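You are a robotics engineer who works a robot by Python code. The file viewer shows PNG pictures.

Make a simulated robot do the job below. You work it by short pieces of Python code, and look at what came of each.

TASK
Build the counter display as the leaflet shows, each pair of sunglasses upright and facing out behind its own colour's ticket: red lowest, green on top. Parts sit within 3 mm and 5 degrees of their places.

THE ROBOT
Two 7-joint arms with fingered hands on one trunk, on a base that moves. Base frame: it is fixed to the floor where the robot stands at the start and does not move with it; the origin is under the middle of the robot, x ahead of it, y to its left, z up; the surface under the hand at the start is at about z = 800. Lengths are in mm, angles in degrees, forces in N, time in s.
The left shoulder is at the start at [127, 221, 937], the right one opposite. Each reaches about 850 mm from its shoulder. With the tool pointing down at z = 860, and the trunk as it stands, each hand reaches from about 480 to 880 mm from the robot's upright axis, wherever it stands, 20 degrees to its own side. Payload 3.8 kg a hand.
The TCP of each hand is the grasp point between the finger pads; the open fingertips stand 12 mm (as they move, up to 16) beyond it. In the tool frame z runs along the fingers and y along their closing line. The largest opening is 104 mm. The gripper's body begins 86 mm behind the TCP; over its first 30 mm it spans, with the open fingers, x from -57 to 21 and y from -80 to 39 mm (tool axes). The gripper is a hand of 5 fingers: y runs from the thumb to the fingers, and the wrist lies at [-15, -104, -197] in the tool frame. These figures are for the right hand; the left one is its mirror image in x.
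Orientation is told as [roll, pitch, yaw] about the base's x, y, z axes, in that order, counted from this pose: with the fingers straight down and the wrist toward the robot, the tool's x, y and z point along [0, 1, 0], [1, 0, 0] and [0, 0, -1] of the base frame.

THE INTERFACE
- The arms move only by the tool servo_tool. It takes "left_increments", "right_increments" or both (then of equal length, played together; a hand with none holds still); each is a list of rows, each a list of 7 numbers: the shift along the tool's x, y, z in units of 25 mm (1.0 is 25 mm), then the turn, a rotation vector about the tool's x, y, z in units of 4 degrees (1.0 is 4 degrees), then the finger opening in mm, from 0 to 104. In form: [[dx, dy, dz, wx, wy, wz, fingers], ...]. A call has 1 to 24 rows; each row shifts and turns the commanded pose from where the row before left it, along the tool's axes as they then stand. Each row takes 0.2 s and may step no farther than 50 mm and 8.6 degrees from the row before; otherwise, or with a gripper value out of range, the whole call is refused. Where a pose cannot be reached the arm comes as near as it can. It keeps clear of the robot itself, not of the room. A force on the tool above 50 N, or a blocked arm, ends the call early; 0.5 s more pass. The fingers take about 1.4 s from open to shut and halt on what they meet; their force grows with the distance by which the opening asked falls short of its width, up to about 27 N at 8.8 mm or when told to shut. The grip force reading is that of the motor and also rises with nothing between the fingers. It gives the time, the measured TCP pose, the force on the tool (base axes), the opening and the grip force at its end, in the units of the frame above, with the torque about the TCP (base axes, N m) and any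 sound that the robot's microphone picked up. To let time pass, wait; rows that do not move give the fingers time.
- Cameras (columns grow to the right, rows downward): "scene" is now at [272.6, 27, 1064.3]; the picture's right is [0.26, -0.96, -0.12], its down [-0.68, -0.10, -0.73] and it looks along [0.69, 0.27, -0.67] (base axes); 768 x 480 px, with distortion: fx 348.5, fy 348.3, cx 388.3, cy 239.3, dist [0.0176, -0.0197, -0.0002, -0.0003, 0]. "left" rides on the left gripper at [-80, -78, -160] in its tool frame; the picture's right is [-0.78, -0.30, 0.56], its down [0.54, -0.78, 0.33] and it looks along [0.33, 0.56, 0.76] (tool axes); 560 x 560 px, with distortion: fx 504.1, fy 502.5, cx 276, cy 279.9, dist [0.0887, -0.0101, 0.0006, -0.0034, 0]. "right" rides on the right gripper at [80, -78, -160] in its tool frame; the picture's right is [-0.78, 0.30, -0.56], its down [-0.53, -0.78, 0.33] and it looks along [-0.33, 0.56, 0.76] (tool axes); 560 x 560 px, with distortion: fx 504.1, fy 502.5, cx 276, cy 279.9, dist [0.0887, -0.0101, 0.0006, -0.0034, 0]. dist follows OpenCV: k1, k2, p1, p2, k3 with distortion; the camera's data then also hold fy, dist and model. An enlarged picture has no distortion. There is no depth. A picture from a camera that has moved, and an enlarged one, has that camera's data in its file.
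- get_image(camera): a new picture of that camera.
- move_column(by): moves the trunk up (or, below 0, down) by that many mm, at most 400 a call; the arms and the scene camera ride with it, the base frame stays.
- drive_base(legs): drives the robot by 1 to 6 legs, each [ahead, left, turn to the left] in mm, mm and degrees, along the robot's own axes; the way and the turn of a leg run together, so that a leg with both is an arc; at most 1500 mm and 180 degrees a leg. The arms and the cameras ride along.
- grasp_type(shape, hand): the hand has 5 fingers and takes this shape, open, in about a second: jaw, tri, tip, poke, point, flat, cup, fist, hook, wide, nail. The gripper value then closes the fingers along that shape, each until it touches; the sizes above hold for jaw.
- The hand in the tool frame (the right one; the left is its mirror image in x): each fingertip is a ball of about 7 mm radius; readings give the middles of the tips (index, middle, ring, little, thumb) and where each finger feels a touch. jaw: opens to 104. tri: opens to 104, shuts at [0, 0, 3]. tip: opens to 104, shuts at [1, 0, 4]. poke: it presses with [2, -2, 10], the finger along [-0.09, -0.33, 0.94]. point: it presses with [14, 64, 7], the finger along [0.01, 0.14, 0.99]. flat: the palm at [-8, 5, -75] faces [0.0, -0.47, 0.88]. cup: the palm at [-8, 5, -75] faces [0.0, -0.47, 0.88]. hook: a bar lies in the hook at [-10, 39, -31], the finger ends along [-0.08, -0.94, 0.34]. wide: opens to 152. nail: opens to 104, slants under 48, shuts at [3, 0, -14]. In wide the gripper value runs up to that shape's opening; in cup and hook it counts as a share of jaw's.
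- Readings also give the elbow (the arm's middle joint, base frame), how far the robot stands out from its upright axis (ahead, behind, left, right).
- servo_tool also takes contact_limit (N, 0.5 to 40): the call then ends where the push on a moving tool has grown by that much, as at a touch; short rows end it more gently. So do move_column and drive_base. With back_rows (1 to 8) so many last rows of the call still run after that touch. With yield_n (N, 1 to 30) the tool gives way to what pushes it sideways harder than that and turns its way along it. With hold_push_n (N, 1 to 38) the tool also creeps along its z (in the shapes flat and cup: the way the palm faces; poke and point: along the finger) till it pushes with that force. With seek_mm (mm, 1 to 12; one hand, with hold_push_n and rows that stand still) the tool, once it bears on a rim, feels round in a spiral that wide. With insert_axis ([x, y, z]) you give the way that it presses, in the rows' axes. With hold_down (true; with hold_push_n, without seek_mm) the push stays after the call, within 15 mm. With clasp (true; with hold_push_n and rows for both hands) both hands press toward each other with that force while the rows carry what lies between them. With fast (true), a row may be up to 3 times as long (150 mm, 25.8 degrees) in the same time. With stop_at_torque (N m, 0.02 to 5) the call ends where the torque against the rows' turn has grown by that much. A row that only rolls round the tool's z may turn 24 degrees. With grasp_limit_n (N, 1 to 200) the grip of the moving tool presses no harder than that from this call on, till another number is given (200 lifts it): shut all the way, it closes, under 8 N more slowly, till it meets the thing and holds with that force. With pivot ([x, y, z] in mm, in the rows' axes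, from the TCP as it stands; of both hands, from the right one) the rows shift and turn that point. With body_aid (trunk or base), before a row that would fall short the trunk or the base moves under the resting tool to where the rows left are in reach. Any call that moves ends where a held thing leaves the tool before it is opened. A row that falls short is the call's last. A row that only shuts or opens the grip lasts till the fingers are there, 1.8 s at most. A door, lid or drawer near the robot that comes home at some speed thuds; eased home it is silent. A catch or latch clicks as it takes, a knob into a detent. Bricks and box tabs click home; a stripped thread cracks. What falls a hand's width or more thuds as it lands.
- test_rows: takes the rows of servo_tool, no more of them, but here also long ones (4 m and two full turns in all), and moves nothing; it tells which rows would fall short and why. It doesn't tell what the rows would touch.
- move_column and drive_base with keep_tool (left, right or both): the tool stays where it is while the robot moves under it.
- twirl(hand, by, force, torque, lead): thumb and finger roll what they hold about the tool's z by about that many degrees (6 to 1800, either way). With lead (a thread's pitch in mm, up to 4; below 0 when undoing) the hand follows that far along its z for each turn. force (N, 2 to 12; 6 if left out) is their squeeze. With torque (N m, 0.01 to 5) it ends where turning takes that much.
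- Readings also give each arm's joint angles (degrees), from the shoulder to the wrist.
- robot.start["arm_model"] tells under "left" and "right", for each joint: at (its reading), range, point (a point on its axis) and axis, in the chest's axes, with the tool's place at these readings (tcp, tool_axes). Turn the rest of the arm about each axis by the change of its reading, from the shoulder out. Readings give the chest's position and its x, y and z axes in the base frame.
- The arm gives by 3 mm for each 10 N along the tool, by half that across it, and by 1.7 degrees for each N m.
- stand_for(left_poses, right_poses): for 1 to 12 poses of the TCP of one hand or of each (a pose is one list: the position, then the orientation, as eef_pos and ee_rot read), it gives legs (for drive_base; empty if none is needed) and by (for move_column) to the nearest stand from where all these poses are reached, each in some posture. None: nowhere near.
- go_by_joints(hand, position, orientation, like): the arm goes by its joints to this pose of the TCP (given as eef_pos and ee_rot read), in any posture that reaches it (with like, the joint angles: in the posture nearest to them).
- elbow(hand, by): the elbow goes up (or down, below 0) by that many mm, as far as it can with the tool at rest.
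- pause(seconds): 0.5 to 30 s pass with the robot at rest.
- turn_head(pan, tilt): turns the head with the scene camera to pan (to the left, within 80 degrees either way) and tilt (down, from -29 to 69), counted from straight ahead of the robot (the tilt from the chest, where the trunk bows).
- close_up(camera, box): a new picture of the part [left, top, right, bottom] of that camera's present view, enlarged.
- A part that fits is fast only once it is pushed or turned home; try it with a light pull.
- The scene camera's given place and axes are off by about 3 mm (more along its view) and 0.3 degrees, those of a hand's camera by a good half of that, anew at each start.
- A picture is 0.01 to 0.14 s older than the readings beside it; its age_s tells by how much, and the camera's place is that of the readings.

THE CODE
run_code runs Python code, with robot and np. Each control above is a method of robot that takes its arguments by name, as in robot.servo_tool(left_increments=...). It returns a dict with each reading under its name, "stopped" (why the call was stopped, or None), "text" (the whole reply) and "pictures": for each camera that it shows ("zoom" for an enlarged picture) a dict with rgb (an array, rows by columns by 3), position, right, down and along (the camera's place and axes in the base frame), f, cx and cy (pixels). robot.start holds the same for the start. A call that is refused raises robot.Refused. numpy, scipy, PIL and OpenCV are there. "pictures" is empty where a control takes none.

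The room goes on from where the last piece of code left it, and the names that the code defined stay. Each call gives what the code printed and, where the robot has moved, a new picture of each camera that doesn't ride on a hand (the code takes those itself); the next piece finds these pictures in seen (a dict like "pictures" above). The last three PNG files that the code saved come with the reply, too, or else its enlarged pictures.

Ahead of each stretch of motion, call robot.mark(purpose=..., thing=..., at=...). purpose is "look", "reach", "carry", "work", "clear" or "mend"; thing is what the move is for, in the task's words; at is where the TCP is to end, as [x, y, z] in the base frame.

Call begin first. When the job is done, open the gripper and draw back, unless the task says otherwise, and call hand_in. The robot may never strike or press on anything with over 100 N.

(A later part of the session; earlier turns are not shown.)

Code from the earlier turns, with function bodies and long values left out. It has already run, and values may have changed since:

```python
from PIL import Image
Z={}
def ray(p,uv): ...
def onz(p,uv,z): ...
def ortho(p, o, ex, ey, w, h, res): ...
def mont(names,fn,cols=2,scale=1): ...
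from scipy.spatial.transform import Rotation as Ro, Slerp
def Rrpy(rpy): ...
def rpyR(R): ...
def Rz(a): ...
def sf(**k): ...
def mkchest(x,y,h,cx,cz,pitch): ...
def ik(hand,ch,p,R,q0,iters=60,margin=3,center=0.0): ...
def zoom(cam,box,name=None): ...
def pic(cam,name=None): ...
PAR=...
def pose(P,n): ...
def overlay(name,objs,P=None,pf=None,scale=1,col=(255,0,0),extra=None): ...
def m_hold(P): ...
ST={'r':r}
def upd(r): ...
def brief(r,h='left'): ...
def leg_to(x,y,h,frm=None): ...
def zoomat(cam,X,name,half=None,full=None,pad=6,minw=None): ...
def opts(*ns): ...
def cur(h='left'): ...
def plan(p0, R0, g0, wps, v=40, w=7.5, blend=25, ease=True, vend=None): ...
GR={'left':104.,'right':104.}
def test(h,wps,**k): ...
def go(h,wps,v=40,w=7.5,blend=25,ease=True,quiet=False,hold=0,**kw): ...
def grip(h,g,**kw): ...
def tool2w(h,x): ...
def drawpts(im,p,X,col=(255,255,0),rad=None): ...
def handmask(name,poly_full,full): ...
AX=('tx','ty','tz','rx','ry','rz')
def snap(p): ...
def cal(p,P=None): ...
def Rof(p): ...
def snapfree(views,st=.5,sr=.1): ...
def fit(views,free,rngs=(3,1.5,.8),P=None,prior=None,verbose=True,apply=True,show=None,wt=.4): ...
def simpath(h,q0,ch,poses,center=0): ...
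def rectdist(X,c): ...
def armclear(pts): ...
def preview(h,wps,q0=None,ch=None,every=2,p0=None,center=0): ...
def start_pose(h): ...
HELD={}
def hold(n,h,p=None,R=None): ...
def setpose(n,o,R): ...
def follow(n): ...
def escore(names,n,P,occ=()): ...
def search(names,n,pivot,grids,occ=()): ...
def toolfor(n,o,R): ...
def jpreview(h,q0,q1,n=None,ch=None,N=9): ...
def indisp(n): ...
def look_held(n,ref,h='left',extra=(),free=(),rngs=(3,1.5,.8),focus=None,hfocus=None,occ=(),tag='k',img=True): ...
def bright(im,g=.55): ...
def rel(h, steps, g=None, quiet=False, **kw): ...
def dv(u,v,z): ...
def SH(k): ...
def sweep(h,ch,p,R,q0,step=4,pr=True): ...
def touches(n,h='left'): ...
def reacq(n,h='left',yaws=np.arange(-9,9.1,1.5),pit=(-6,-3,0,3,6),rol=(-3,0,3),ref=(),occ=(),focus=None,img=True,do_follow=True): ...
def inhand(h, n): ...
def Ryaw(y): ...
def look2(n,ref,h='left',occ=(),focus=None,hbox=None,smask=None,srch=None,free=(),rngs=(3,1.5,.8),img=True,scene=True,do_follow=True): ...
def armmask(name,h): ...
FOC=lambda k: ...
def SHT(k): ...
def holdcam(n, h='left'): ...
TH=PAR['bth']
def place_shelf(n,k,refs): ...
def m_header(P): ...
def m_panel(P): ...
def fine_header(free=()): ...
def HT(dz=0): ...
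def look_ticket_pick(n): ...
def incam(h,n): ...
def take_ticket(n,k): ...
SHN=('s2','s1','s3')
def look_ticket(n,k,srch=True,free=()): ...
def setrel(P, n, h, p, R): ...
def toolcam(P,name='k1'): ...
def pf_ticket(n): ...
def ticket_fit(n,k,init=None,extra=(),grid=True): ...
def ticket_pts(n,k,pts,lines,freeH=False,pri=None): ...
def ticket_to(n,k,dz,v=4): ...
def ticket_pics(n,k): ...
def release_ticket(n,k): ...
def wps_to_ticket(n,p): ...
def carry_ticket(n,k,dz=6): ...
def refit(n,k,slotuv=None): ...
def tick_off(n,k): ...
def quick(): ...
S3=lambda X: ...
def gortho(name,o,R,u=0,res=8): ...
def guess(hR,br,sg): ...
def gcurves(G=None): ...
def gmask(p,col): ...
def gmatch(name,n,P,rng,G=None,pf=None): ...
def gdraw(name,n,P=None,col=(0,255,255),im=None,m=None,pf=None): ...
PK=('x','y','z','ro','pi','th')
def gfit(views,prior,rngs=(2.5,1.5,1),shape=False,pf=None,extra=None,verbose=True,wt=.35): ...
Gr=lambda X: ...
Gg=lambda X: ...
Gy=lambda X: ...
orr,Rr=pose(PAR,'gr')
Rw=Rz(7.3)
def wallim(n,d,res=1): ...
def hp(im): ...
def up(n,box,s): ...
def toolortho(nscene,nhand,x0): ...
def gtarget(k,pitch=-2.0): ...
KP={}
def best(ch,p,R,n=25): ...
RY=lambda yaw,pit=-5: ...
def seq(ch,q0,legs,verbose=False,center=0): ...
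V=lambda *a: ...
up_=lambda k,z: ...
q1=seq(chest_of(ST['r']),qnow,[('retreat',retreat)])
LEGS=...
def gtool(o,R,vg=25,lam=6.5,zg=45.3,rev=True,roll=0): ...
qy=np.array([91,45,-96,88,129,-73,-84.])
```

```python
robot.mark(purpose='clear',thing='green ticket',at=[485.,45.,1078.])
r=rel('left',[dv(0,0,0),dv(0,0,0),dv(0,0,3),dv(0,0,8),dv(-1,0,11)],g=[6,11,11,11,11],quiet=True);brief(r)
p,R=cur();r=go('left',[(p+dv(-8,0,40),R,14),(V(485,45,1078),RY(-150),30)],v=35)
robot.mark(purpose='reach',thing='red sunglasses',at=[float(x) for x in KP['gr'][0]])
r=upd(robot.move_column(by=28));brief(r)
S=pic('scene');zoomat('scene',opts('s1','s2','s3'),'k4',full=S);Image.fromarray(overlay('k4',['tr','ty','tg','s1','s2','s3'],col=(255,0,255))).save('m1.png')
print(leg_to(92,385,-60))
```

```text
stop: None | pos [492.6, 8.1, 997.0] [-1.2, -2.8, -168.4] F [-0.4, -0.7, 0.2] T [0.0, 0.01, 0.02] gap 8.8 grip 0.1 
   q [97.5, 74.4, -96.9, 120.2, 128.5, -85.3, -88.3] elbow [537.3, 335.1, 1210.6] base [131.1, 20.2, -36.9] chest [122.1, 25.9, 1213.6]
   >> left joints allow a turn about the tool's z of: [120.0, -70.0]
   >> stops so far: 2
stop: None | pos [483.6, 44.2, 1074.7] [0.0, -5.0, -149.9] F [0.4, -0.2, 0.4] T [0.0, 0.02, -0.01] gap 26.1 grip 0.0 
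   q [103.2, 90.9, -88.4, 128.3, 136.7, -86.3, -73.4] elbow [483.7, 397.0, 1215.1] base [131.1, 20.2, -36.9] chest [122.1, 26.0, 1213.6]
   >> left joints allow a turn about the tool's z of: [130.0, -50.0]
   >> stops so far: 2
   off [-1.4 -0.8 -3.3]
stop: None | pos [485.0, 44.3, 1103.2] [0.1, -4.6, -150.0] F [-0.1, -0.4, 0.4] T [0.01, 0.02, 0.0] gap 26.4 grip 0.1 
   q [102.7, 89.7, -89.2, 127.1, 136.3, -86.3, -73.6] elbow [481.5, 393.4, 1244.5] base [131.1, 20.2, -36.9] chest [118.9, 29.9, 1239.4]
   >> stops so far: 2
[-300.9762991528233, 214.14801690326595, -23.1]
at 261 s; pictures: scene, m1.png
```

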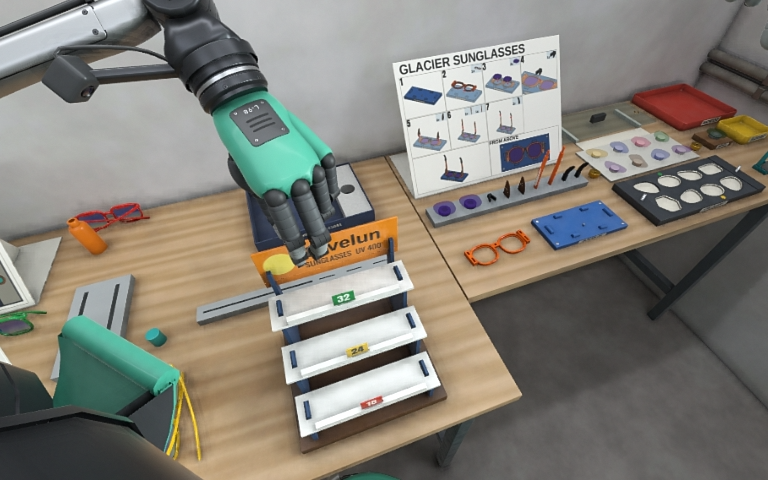

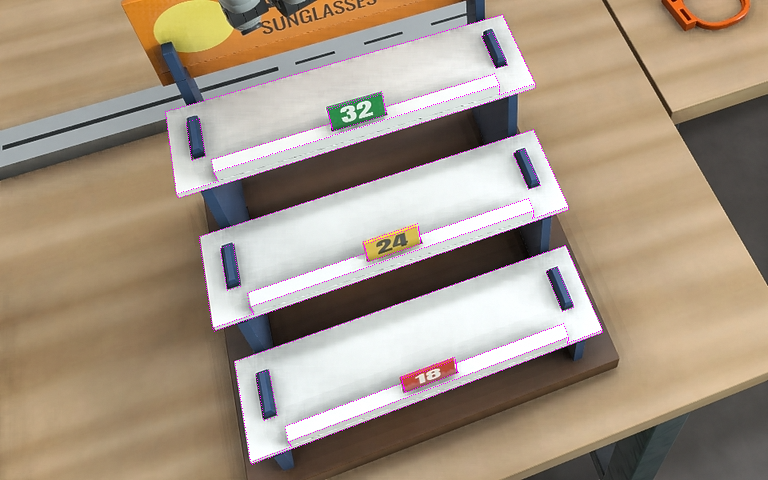

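```python
r=upd(robot.drive_base(legs=[leg_to(88,385,-60)]));brief(r)
r=upd(robot.turn_head(pan=40,tilt=45));print(r['head pan, tilt'])
```

```text
stop: None | pos [421.6, 261.1, 1104.9] [-0.3, -5.1, -173.2] F [0.5, 0.2, -0.1] T [0.01, 0.0, -0.02] gap 26.4 grip 0.1 
   q [102.6, 89.6, -89.2, 126.9, 136.6, -86.4, -73.5] elbow [558.5, 588.5, 1244.1] base [87.1, 384.4, -60.4] chest [79.7, 393.6, 1239.3]
   >> stops so far: 2
[40.0, 45.0]
at 265 s; pictures: scene
```

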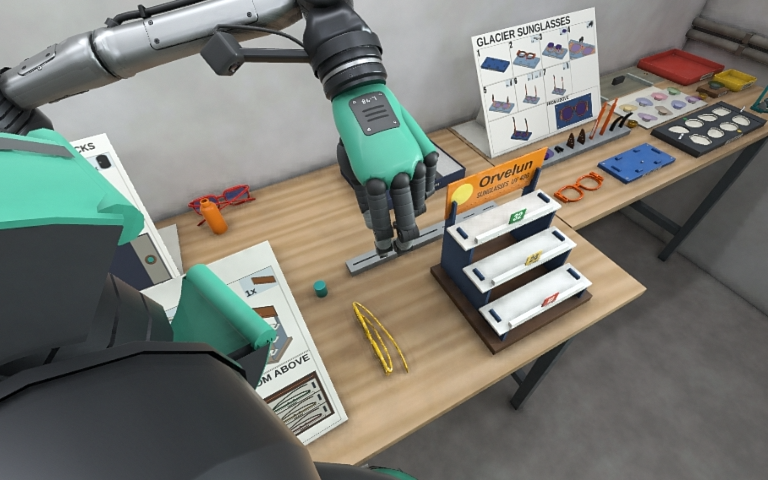

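```python
S=pic('scene');GW=lambda n:gcurves()[0]@pose(PAR,n)[1].T+pose(PAR,n)[0]
zoomat('scene',GW('gr'),'r7',full=S,minw=100);zoomat('scene',GW('gy'),'y7',full=S);zoomat('scene',opts('s1','s2','s3','H'),'k4',full=S)
vs=[('k4',['b','A','B','s1','s2','s3','H'],['tr','ty','tg'])];SP=snapfree(vs,1.5,.15);fit(vs,list(SP),prior=SP,rngs=(3,2,1,.6));print([round(PAR[k],2) for k in SP])
mont([gdraw('r7','gr'),gdraw('y7','gy'),overlay('k4',['b','A','B','s1','s2','s3','H','tr','ty','tg'])],'m1.png')
pre=KP['gr'][0]+dv(-8,0,45)
w=[(V(640,330,1100),RY(-80),16),(V(860,460,990),KP['gr'][1],16),(pre,KP['gr'][1],16)]
q=preview('left',w,every=3);t=test('left',w)
```

```text
k4/b:109,0.23 k4/A:153,0.19 k4/B:154,0.32 k4/s1:226,0.13 k4/s2:226,0.12 k4/s3:223,0.12 k4/H:153,0.92
[np.float64(1.26), np.float64(-2.36), np.float64(-0.93), np.float64(-0.16), np.float64(-0.13), np.float64(0.04)]
[ 439.  269. 1104.] [103.  94. -89. 127. 136. -85. -71.] e0 elb [ 550.  608. 1239.] [172. 197. 215. 197.]
[ 490.  284. 1103.] [103. 106. -88. 126. 132. -81. -63.] e0 elb [ 518.  656. 1230.] [166. 179. 209. 179.]
[ 540.  300. 1102.] [102. 114. -87. 125. 126. -75. -53.] e0 elb [ 487.  689. 1224.] [161. 165. 202. 165.]
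[ 591.  315. 1101.] [100. 120. -85. 124. 119. -67. -39.] e0 elb [ 462.  708. 1224.] [160. 161. 198. 161.]
[ 643.  332. 1098.] [ 97. 124. -83. 124. 108. -59. -22.] e0 elb [ 446.  719. 1232.] [166. 166. 199. 166.]
[ 697.  364. 1071.] [ 92. 127. -85. 122.  94. -50.  -3.] e0 elb [ 433.  727. 1243.] [177. 177. 196. 177.]
[ 752.  396. 1044.] [ 88. 126. -88. 119.  75. -46.  24.] e0 elb [ 439.  723. 1252.] [185. 186. 196. 185.]
[ 807.  428. 1017.] [ 87. 120. -92. 111.  57. -50.  51.] e0 elb [ 463.  708. 1248.] [181. 184. 196. 183.]
[862. 460. 984.] [ 87. 111. -97.  99.  49. -56.  71.] e0 elb [ 498.  678. 1241.] [174. 184. 204. 184.]
[920. 488. 891.] [  83.   98. -110.   75.   51.  -37.   76.] e0 elb [ 538.  628. 1229.] [165. 184. 210. 184.]
test: every row is in reach
left fingertips at the last pose, as now bent (base frame): [[944.0, 481.0, 892.0], [942.0, 498.0, 892.0], [905.0, 511.0, 948.0], [902.0, 521.0, 954.0], [899.0, 484.0, 888.0]]
at 265 s; pictures: scene, m1.png
```

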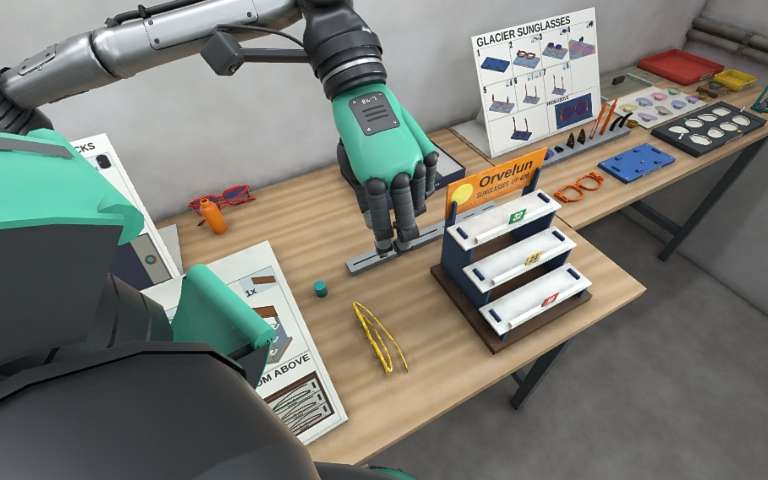

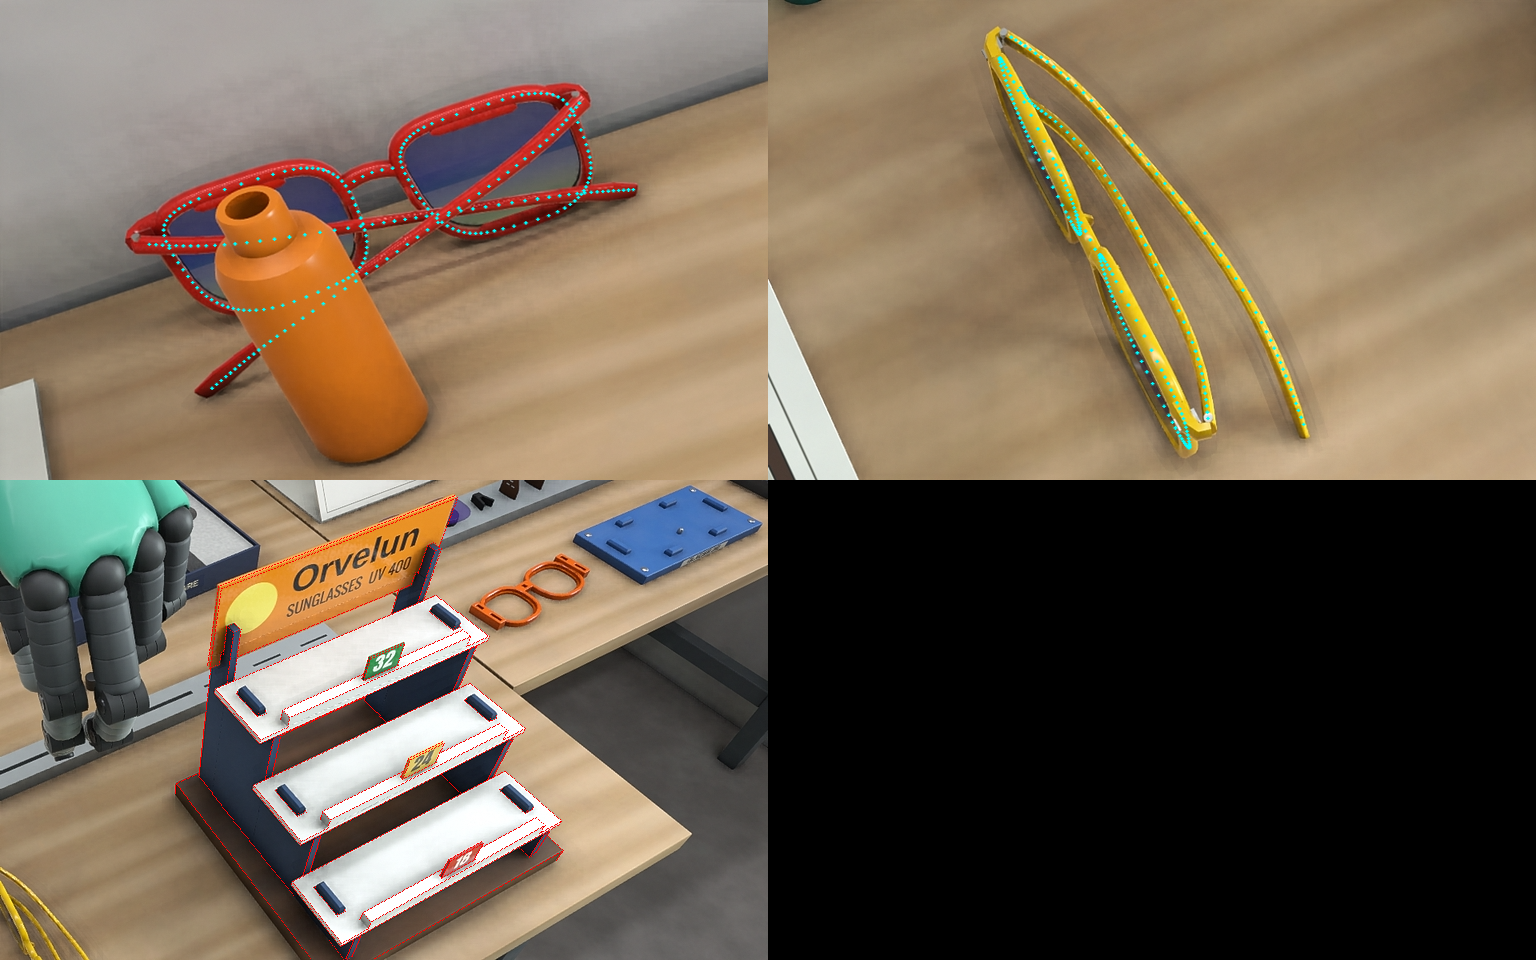

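```python
r=upd(robot.grasp_type(shape='tip',hand='left'));GR['left']=float(r['left_finger_gap']);print(r['left_finger_gap'],r['left_fingertips'])
pre=KP['gr'][0]+dv(-14,0,42)
w=[(V(640,330,1100),RY(-80),30),(V(855,460,990),KP['gr'][1],16),(pre,KP['gr'][1],14)]
r=go('left',w,v=42,hold=2,blend=30);print(r['left_fingertips'])
F=pic('left','k1');zoom('left',[200,260,500,560],'k3');S=pic('scene');zoomat('scene',np.vstack([GW('gr'),cur()[0]+[0,0,100]]),'k4',full=S)
mont([gdraw('k1','gr'),gdraw('k3','gr')],'m1.png');Image.fromarray(gdraw('k4','gr')).save('m2.png')
```

```text
94.7 [[-0.7, 53.9, 4.2], [9.5, -2.7, -45.3], [24.6, -6.8, -55.6], [36.5, -7.6, -61.7], [-0.6, -59.1, 2.2]]
stop: None | pos [915.0, 488.1, 891.3] [-0.1, -6.4, 7.3] F [0.2, -0.4, 0.3] T [0.0, 0.01, 0.03] gap 16.3 grip 0.1 
   q [78.5, 98.9, -105.9, 77.1, 49.9, -37.3, 77.6] elbow [537.8, 631.8, 1229.5] base [87.1, 384.4, -60.4] chest [78.7, 395.8, 1236.8]
   >> left joints allow a turn about the tool's z of: [20.0, -80.0]
   >> stops so far: 2
   off [0.7 0.6 2.9]
[[-1.3, 13.5, 3.8], [9.6, -3.7, -47.3], [24.8, -7.4, -55.3], [36.8, -8.0, -61.8], [-0.2, -14.4, 2.8]]
at 273 s; pictures: scene, m1.png, m2.png
```

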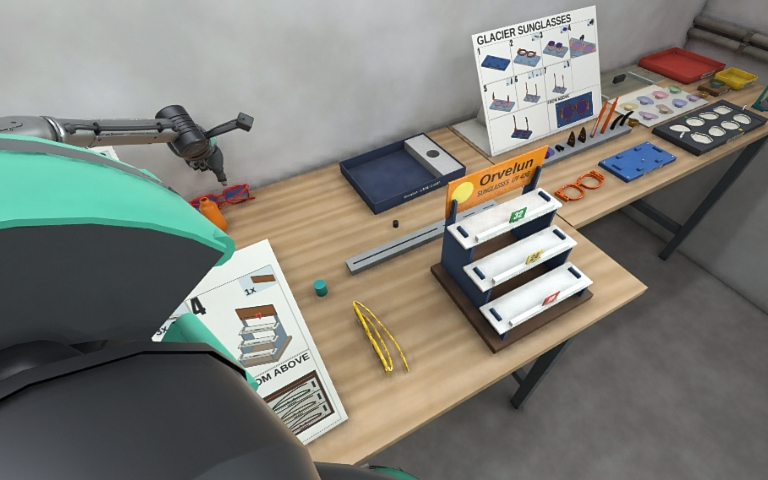

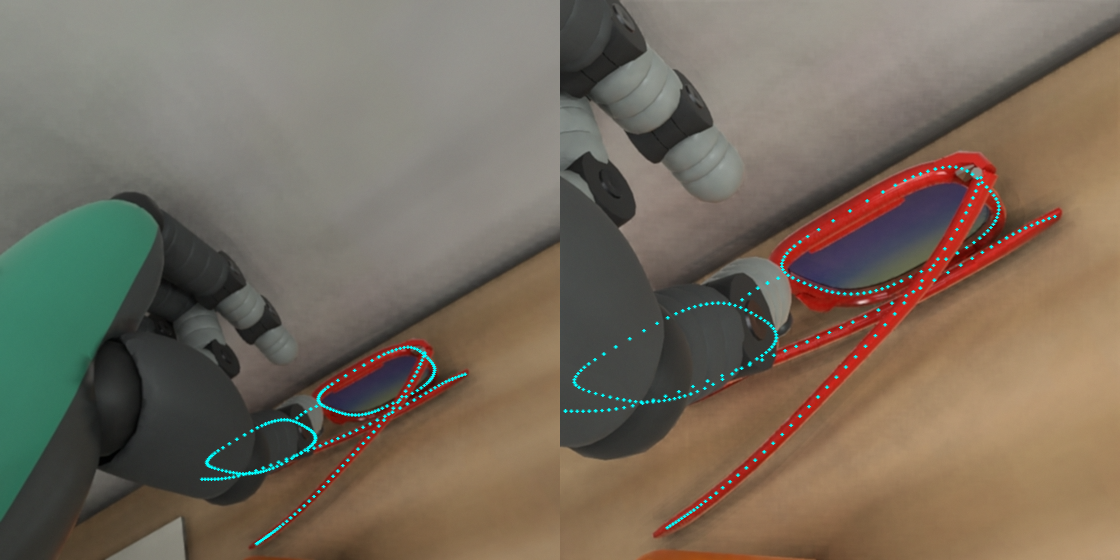

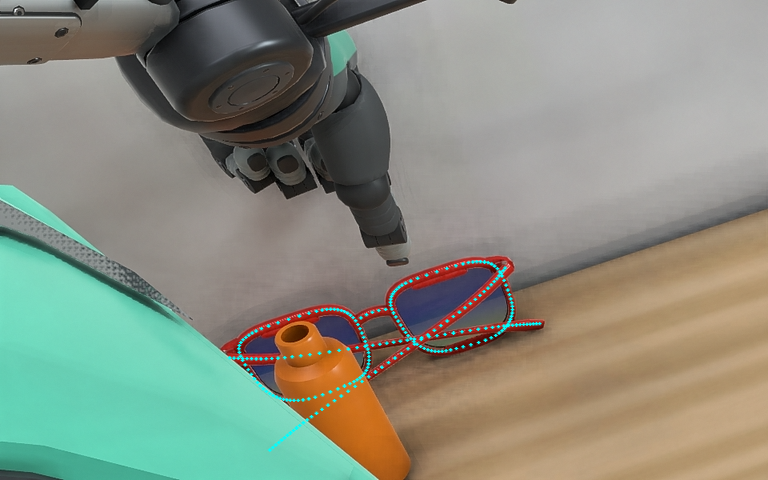

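```python
def gprior(n,s=(4,4,3,1,2,2)): return {n+k:(PAR[n+k],x) for k,x in zip(PK,s)}
def sprior(names,st,sr):
    pr={}
    for v in names:
        s=snap(Z[v])
        for a in AX: PAR.setdefault(s+a,0.);pr[s+a]=(PAR[s+a],st if a[0]=='t' else sr)
    return pr
def gin(n,pt):
    p,R=toolcam(PAR);o,Rg_=pose(PAR,n);e=Ro.from_matrix((R@(Rrpy((0,0,180))).T).T@Rg_).as_euler('xyz',degrees=True)
    x=R.T@(o+Rg_@np.array(pt,float)-p);print('point in tool',np.round(x,2).tolist(),'angles vs hand',np.round(e,1).tolist());return x
M=gfit([(v,'gr') for v in('k1','k3','k4','r7')],{**gprior('gr'),**sprior(['k4','r7'],2,.15)},rngs=(3,2,1,.8))
gin('gr',(0,25,47.8));print(toolcam(PAR)[0]-cur()[0])
tips=tool2w('left',ST['r']['left_fingertips'])[[0,4]]
mont([drawpts(gdraw('k3','gr',m=gmatch('k3','gr',PAR,1)),Z['k3'],tips,rad=7),gdraw('k4','gr',m=gmatch('k4','gr',PAR,1))],'m1.png')
Gr=lambda X:np.round(pose(PAR,'gr')[1].T@(X-pose(PAR,'gr')[0]),1)
print([Gr(onz(cal(Z['k3']),uv,pose(PAR,'gr')[0][2]-1)) for uv in[(555,47),(120,291)]])
Z['kw']=Z['k1']
ow=np.array([orr[0],orr[1],800.])
def wallim(n,d,res=1): return ortho(cal(Z[n]),ow+Rw@np.array([d,220,260.]),-Rw[:,1],-Rw[:,2],400,230,res)
print(list(range(30,57,2)))
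for a,b in[('kw','fs1'),('kw','s0'),('kw','gs1')]:
    out=[]
    for d in range(30,57,2):
        (A,oa),(B,ob)=hp(np.clip(wallim(a,d)*1.3,0,255).astype(np.uint8)),hp(wallim(b,d));k=oa&ob
        out.append(int(100*np.corrcoef(A[k],B[k])[0,1]) if k.sum()>500 else 0)
    print(a,b,out,k.sum())
```

```text
grx=921.61(0.36) gry=513.07(0.36) grz=799.47(1.00) grro=0.20(0.21) grpi=-2.09(0.25) grth=-173.16(0.16)
k1/gr:75,0.12 k3/gr:80,0.09 k4/gr:102,0.09 r7/gr:115,0.10
point in tool [1.8, 6.22, 46.06] angles vs hand [0.2, -8.3, -0.4]
[ 0.4 -2.7  1.1]
[array([-31.9, 106.6,  -0.2]), array([-33.7, -45.7,   0.4])]
[30, 32, 34, 36, 38, 40, 42, 44, 46, 48, 50, 52, 54, 56]
kw fs1 [33, 16, 33, 40, 20, 26, 21, 21, 13, 14, 19, 29, 14, 11] 4895
kw s0 [44, 29, 49, 59, 32, 41, 29, 25, 14, 15, 14, 10, 5, 5] 4708
kw gs1 [40, 27, 39, 44, 24, 33, 26, 26, 19, 27, 29, 24, 16, 13] 5144
at 273 s; pictures: m1.png
```

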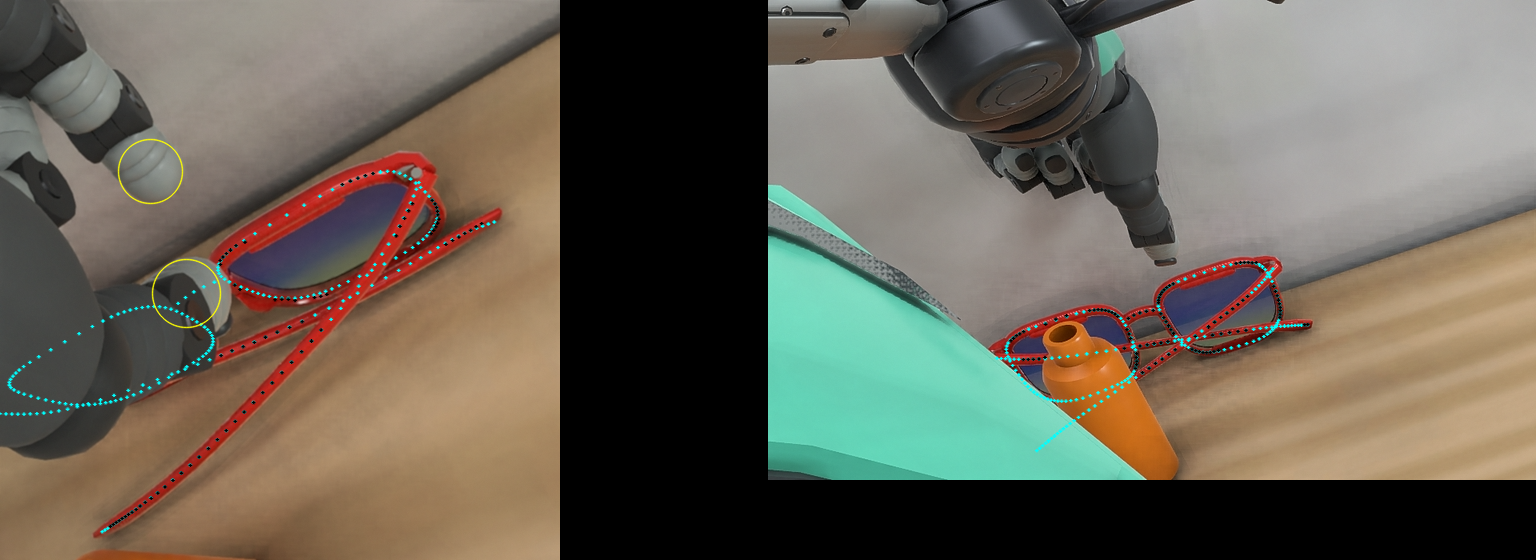

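```python
p,R=toolcam(PAR,'k1')
def onx(name,uv,x0):
    q=cal(Z[name]);d=ray(q,uv)[0];t=(x0-R[:,0]@(q['position']-p))/(R[:,0]@d);return np.round(R.T@(q['position']+d*t-p),1)
zoom('left',[120,200,320,400],'k5');zoomat('scene',[p+R@[10,10,-45]],'k6',minw=60)
mont(['k5','k6'],'m1.png')
print('mid DIP',onx('k1',(224,357),2),'index PIP',onx('k1',(237,270),-10),'index DIP',onx('k1',(272,312),-8))
```

```text
mid DIP [  2.   -0.1 -34.7] index PIP [-10.   31.3 -29.4] index DIP [-8.  20.5 -9.7]
at 273 s; pictures: m1.png
```

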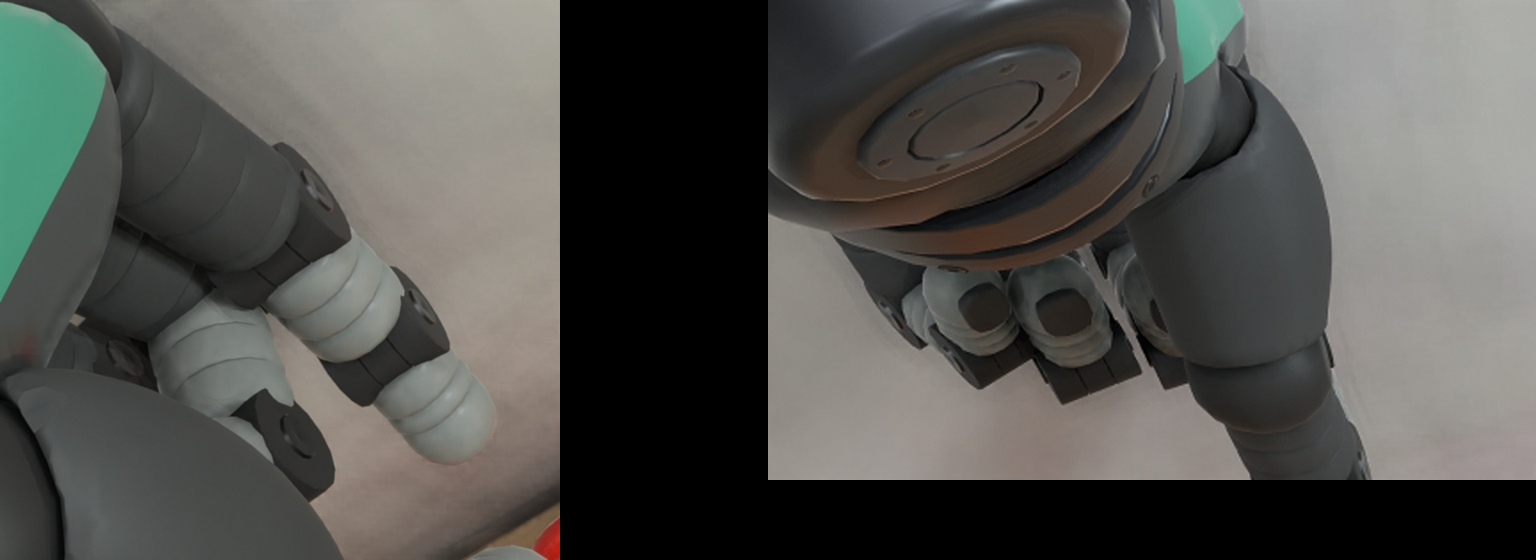

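```python
def gapproach(n,vg,lam,dz,tool=(-.7,-.5,.6)):
    # TCP pose (in the readings' terms) that puts the top bar at the given tool point, raised by dz
    o,Rg_=pose(PAR,n);pc,Rc=toolcam(PAR);p,R=cur();Rt=Rg_@Rrpy((0,-lam,180));pt=o+Rg_@np.array([0,vg,47.8])-Rt@np.array(tool)+[0,0,dz]
    return pt-pc+p,Rt@Rc.T@R
def glook(n,box=(200,260,500,560),rngs=(2.5,1.5,.8),scene=True,ps=(3,3,2,.7,1,1)):
    F=pic('left','k1');zoom('left',list(box),'k3');vs=['k1','k3'];pr=gprior(n,ps)
    if scene:
        S=pic('scene');zoomat('scene',np.vstack([GW(n),cur()[0]+[0,0,30]]),'k4',full=S);vs.append('k4');pr.update(sprior(['k4'],2,.15))
    gfit([(v,n) for v in vs],pr,rngs=rngs)
    tips=tool2w('left',ST['r']['left_fingertips'])[[0,4]]
    mont([drawpts(gdraw('k3',n,m=gmatch('k3',n,PAR,1)),Z['k3'],tips,rad=7)]+([gdraw('k4',n,m=gmatch('k4',n,PAR,1))] if scene else []),'m1.png')
pt,Rt=gapproach('gr',25,12,13);print(Rz(-TH)@(pt-cur()[0]),rpyR(Rt))
r=go('left',[(pt+dv(-2,0,0),Rt,12)],v=6,w=1.5,hold=2,contact_limit=3)
glook('gr');gin('gr',(0,25,47.8));print(r['left_fingertips']);Image.fromarray(Z['k1']['rgb']).save('m2.png')
```

```text
[ 11.6   2.4 -31.4] [ -0.3 -10.1   6.9]
stop: None | pos [922.0, 490.5, 858.4] [-0.1, -10.1, 6.9] F [0.8, -0.3, -0.2] T [0.05, -0.01, 0.0] gap 13.0 grip 0.2 
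   q [75.4, 94.8, -111.0, 73.4, 39.0, -31.4, 92.4] elbow [545.1, 616.4, 1222.6] base [87.1, 384.4, -60.4] chest [78.8, 395.9, 1236.8]
   >> left joints allow a turn about the tool's z of: [20.0, -80.0]
   >> stops so far: 2
   off [-2.2 -1.3 -1.5]
grx=921.82(0.39) gry=512.06(0.38) grz=799.40(0.93) grro=0.26(0.28) grpi=-2.10(0.33) grth=-173.23(0.24)
k1/gr:63,0.09 k3/gr:60,0.08 k4/gr:93,0.11
point in tool [-0.96, 0.41, 12.24] angles vs hand [0.1, -12.0, -0.0]
[[-1.1, 12.8, 4.7], [9.6, -3.7, -47.3], [24.8, -7.4, -55.3], [36.3, -7.6, -61.2], [-0.1, -13.9, 2.4]]
at 275 s; pictures: scene, m1.png, m2.png
```

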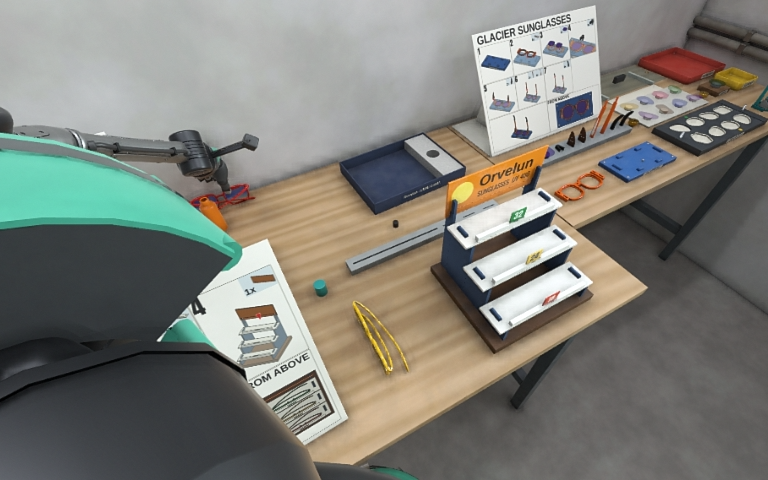

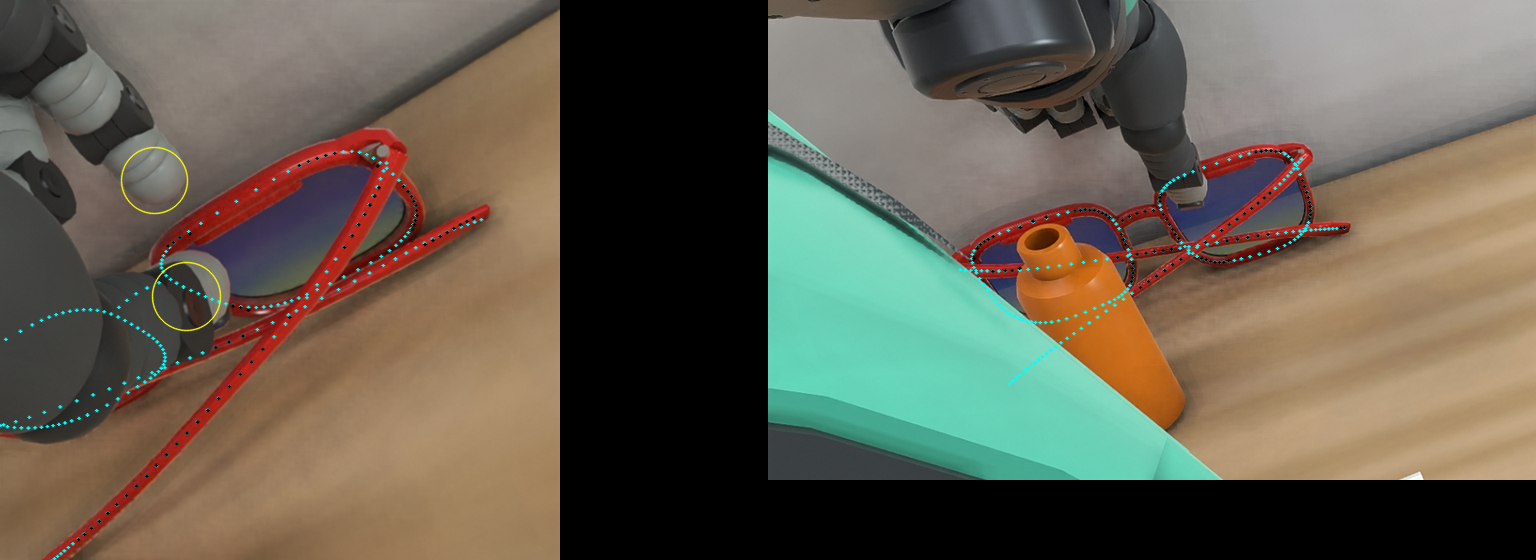

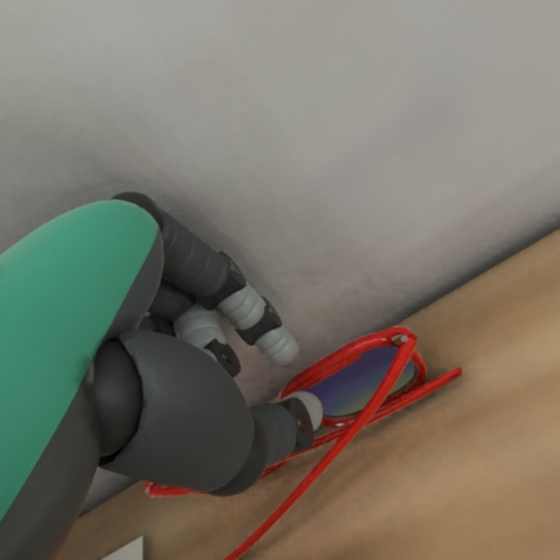

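```python
def gdown(n,vg,tool=(-.7,0,.8)):
    p,R=cur();d=R@(gin(n,(0,vg,47.8))-np.array(tool));print('shift',Rz(-TH)@d)
    r=rel('left',[d*.25,d*.3,d*.25,d*.13,d*.07,d*0,d*0],contact_limit=3,quiet=True);brief(r);return r
r=gdown('gr',25);assert not r['stopped']
glook('gr');x=gin('gr',(0,25,47.8))
if abs(x[1])<2 and -1.2<x[2]<2.5:
    r=upd(robot.servo_tool(left_increments=[[0,0,0,0,0,0,0]]*2,grasp_limit_n=7));GR['left']=0;brief(r);print(r['left_fingertips'])
    glook('gr');x=gin('gr',(0,25,47.8))
Image.fromarray(zoom('left',[260,320,380,440])['rgb']).save('m2.png')
```

```text
point in tool [-0.96, 0.41, 12.24] angles vs hand [0.1, -12.0, -0.0]
shift [  2.4  -0.3 -11.2]
stop: None | pos [926.4, 490.7, 846.5] [-0.1, -10.1, 6.9] F [-0.3, 0.0, 0.0] T [0.01, 0.03, -0.01] gap 13.0 grip 0.0 
   q [74.1, 92.4, -112.2, 70.5, 38.6, -29.6, 94.8] elbow [551.1, 606.4, 1215.8] base [87.1, 384.4, -60.4] chest [78.9, 395.8, 1236.8]
   >> left joints allow a turn about the tool's z of: [20.0, -80.0]
   >> stops so far: 2
grx=921.33(0.33) gry=512.54(0.32) grz=799.47(0.60) grro=0.18(0.26) grpi=-2.08(0.31) grth=-173.05(0.22)
k1/gr:65,0.10 k3/gr:60,0.08 k4/gr:95,0.12
point in tool [0.05, -0.92, -0.16] angles vs hand [-0.0, -12.0, 0.1]
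stop: None | pos [926.4, 490.7, 846.5] [-0.1, -10.1, 6.9] F [0.5, -0.3, -0.4] T [0.02, 0.04, -0.03] gap 0.2 grip 6.4 
   q [74.1, 92.4, -112.2, 70.5, 38.6, -29.6, 94.9] elbow [549.4, 604.7, 1218.7] base [87.1, 384.4, -60.4] chest [79.0, 395.8, 1236.8]
   >> left_touch: [[-1.0, 3.2, 2.9], -, -, -, [-1.2, -0.7, 1.7]]
   >> left joints allow a turn about the tool's z of: [20.0, -80.0]
   >> stops so far: 2
[[-1.3, 7.3, 3.9], [8.7, -4.0, -50.1], [24.4, -7.0, -57.7], [36.8, -8.1, -64.1], [0.0, -5.9, 3.1]]
grx=921.12(0.41) gry=511.23(0.38) grz=800.38(0.86) grro=0.93(0.26) grpi=-4.92(0.25) grth=-172.39(0.22)
k1/gr:69,0.13 k3/gr:83,0.10 k4/gr:97,0.12
point in tool [-0.38, 1.47, -0.89] angles vs hand [0.6, -14.8, 0.8]
at 278 s; pictures: scene, m1.png, m2.png
```

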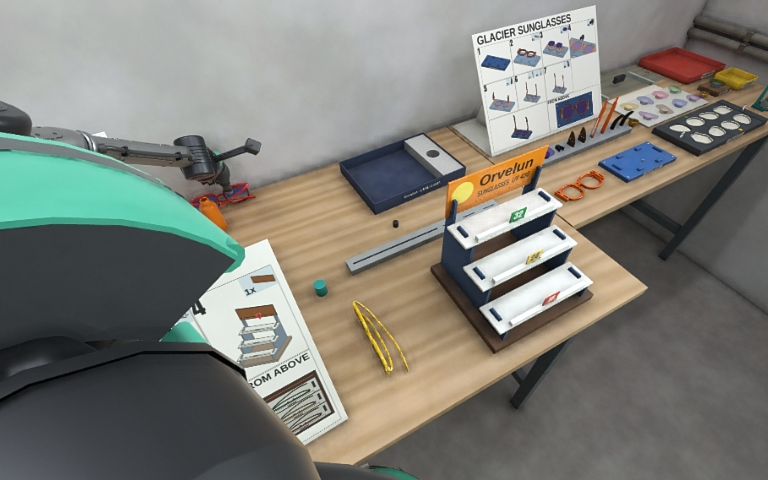

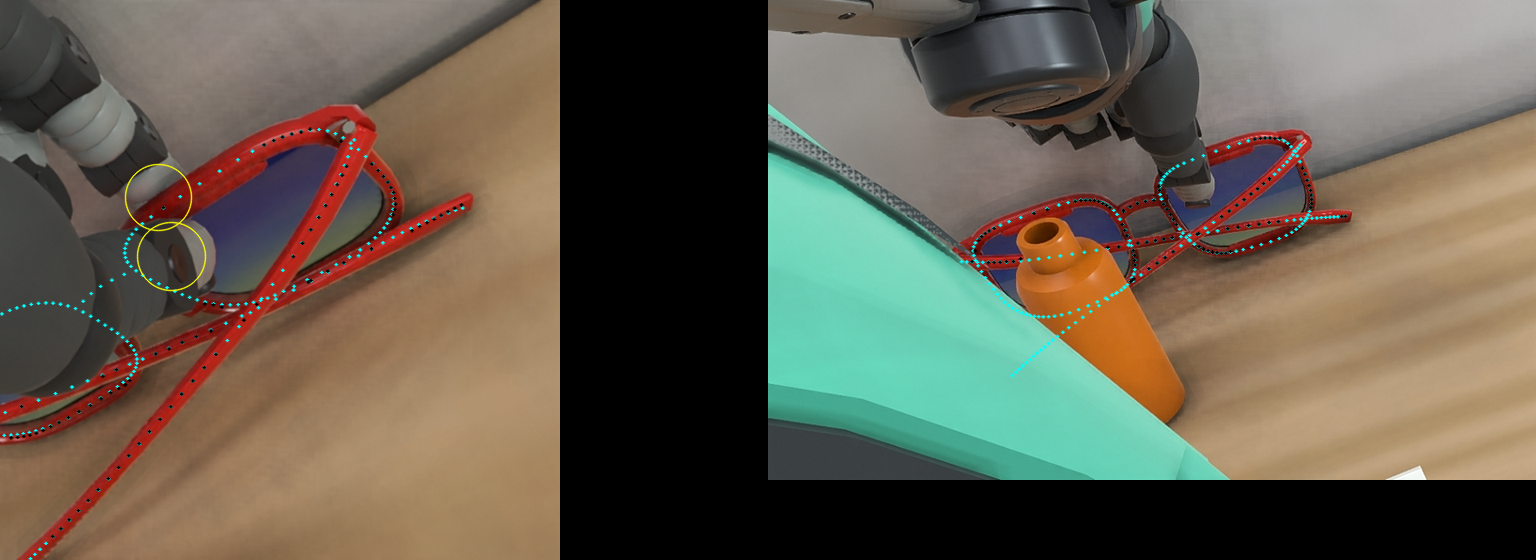

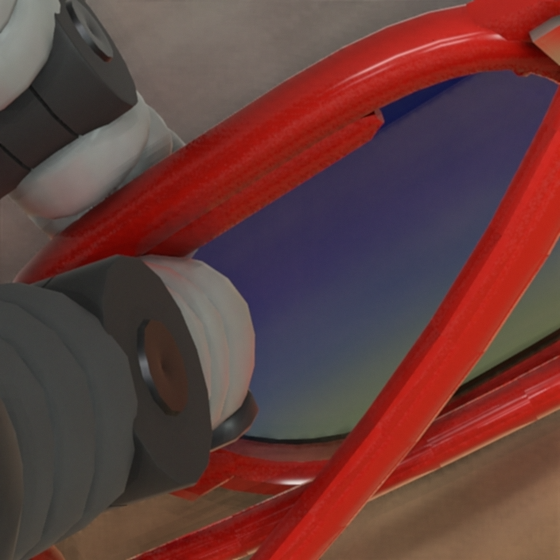

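```python
hold('gr','left');robot.mark(purpose='carry',thing='red sunglasses',at=[float(x) for x in KP['grP'][0]])
r=rel('left',[dv(-.5,0,1.5),dv(-1.5,0,3),dv(-1.5,0,3.5),dv(-.5,0,2),dv(0,0,0),dv(0,0,0)])
follow('gr');glook('gr',rngs=(4,2.5,1.5,.8),ps=(4,4,4,5,5,3));x=gin('gr',(0,25,47.8));print(r['left_fingertips'])
```

```text
stop: None | pos [921.7, 491.3, 856.7] [-0.1, -10.1, 6.9] F [0.2, 0.3, -0.7] T [0.01, 0.05, 0.03] gap 0.2 grip 6.3 
   q [74.8, 94.7, -110.8, 73.7, 38.3, -31.5, 93.4] elbow [546.0, 616.5, 1223.9] base [87.1, 384.4, -60.4] chest [78.9, 395.8, 1236.8]
   >> left_touch: [[-0.7, 2.8, 2.5], -, -, -, [-1.6, -1.1, 1.9]]
   >> left joints allow a turn about the tool's z of: [20.0, -80.0]
   >> stops so far: 2
   moved [-4.6  1.2 10.2]
grx=916.05(0.44) gry=508.61(0.42) grz=809.03(0.97) grro=3.20(0.27) grpi=-5.90(0.26) grth=-173.34(0.22)
k1/gr:77,0.12 k3/gr:85,0.11 k4/gr:95,0.10
point in tool [-0.35, 1.54, -1.17] angles vs hand [3.0, -15.8, -0.3]
[[-1.3, 7.3, 3.9], [9.2, -2.0, -57.8], [24.4, -4.8, -65.0], [36.6, -5.3, -69.4], [0.0, -5.9, 3.1]]
at 279 s; pictures: scene, m1.png
```

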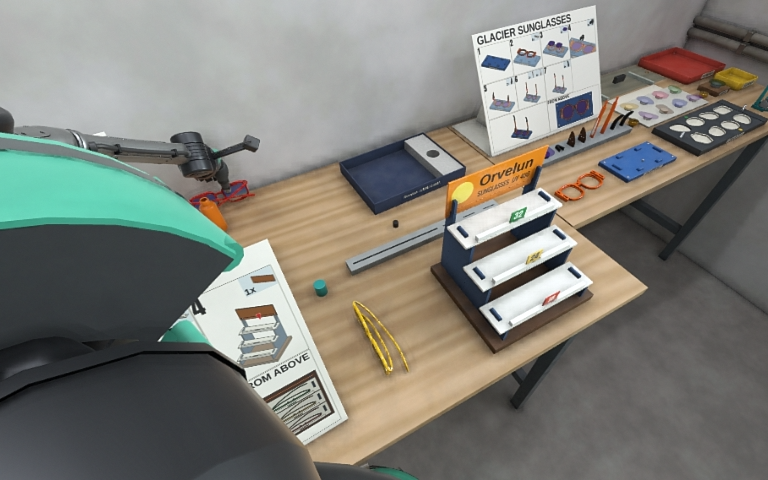

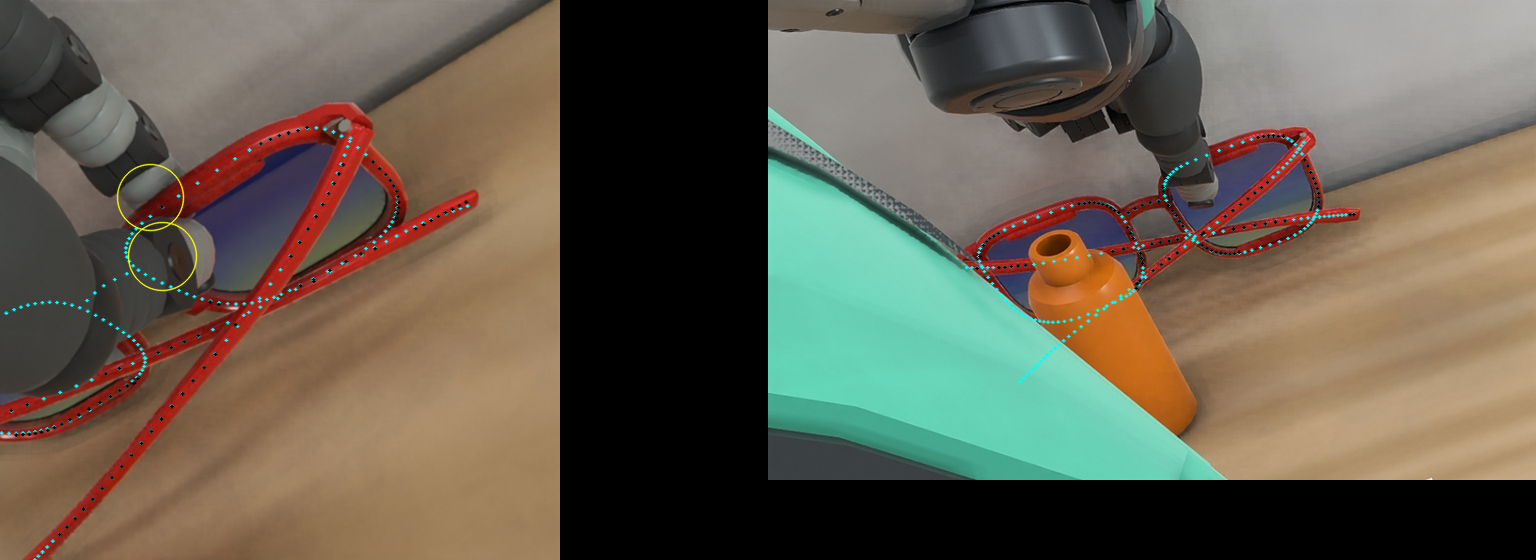

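```python
def gheld(n):
    p,R=toolcam(PAR);o,Rg_=pose(PAR,n);HELD[n]=('left',R.T@(o-p),R.T@Rg_)
def gplace(n,k,pitch,h=0,du=0,roll=0):
    # tool pose that has the base line of the frame at its place
    os_,Rs=pose(PAR,SHN[k]);return toolfor(n,os_+Rs@np.array([15.5+du,0,1.0+h]),Rs@Ro.from_euler('xy',[roll,pitch],degrees=True).as_matrix())
gheld('gr');pt,Rt=gplace('gr',0,-5.9,h=55,du=-8,roll=0);print(pt,rpyR(Rt))
p,R=cur()
w=[(np.r_[p[:2],950]+dv(-6,0,0),R,0),(V(850,420,1030),RY(-10,-10),0),(V(600,285,1085),RY(-95,-10),0),(V(400,170,1060),RY(-165,-10),0),(pt+dv(-8,0,50),Rt,0),(pt,Rt,0)]
q=preview('left',w,every=3);t=test('left',w)
```

```text
[380.4  17.8 951.8] [   3.    -9.8 -173.2]
[919. 491. 896.] [  77.  100. -106.   79.   42.  -36.   84.] e0 elb [ 533.  636. 1233.] [167. 186. 205. 183.]
[882. 454. 991.] [ 81. 111. -93.  96.  49. -46.  66.] e0 elb [ 499.  677. 1250.] [180. 192. 211. 192.]
[ 818.  403. 1037.] [ 82. 119. -86. 110.  60. -44.  47.] e0 elb [ 471.  701. 1260.] [189. 196. 210. 196.]
[ 753.  368. 1051.] [ 82. 124. -85. 118.  81. -37.  18.] e0 elb [ 447.  718. 1266.] [195. 199. 207. 198.]
[ 688.  332. 1066.] [ 87. 125. -85. 122. 102. -41. -12.] e0 elb [ 441.  722. 1253.] [185. 187. 199. 187.]
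[ 623.  297. 1080.] [ 93. 122. -86. 124. 115. -51. -32.] e0 elb [ 456.  713. 1238.] [172. 173. 196. 173.]
[ 559.  261. 1080.] [ 96. 114. -88. 125. 123. -58. -46.] e0 elb [ 489.  687. 1232.] [167. 173. 197. 173.]
[ 495.  225. 1072.] [ 96. 101. -90. 124. 129. -63. -57.] e0 elb [ 531.  639. 1233.] [168. 186. 201. 186.]
[ 432.  188. 1064.] [ 96.  85. -91. 121. 133. -67. -66.] e0 elb [ 569.  565. 1236.] [169. 200. 190. 185.]
[ 390.  116. 1039.] [ 93.  63. -92. 108. 133. -68. -73.] e0 elb [ 584.  457. 1232.] [167. 184. 185. 176.]
[375.  19. 989.] [ 88.  42. -93.  85. 133. -68. -83.] e0 elb [ 559.  354. 1210.] [149. 158. 195. 158.]
[380.  18. 952.] [ 84.  41. -94.  82. 132. -66. -87.] e0 elb [ 555.  350. 1194.] [136. 143. 182. 143.]
test: every row is in reach
left fingertips at the last pose, as now bent (base frame): [[373.0, 17.0, 952.0], [393.0, 13.0, 1011.0], [399.0, -2.0, 1019.0], [402.0, -13.0, 1024.0], [386.0, 18.0, 950.0]]
at 279 s; pictures: scene
```

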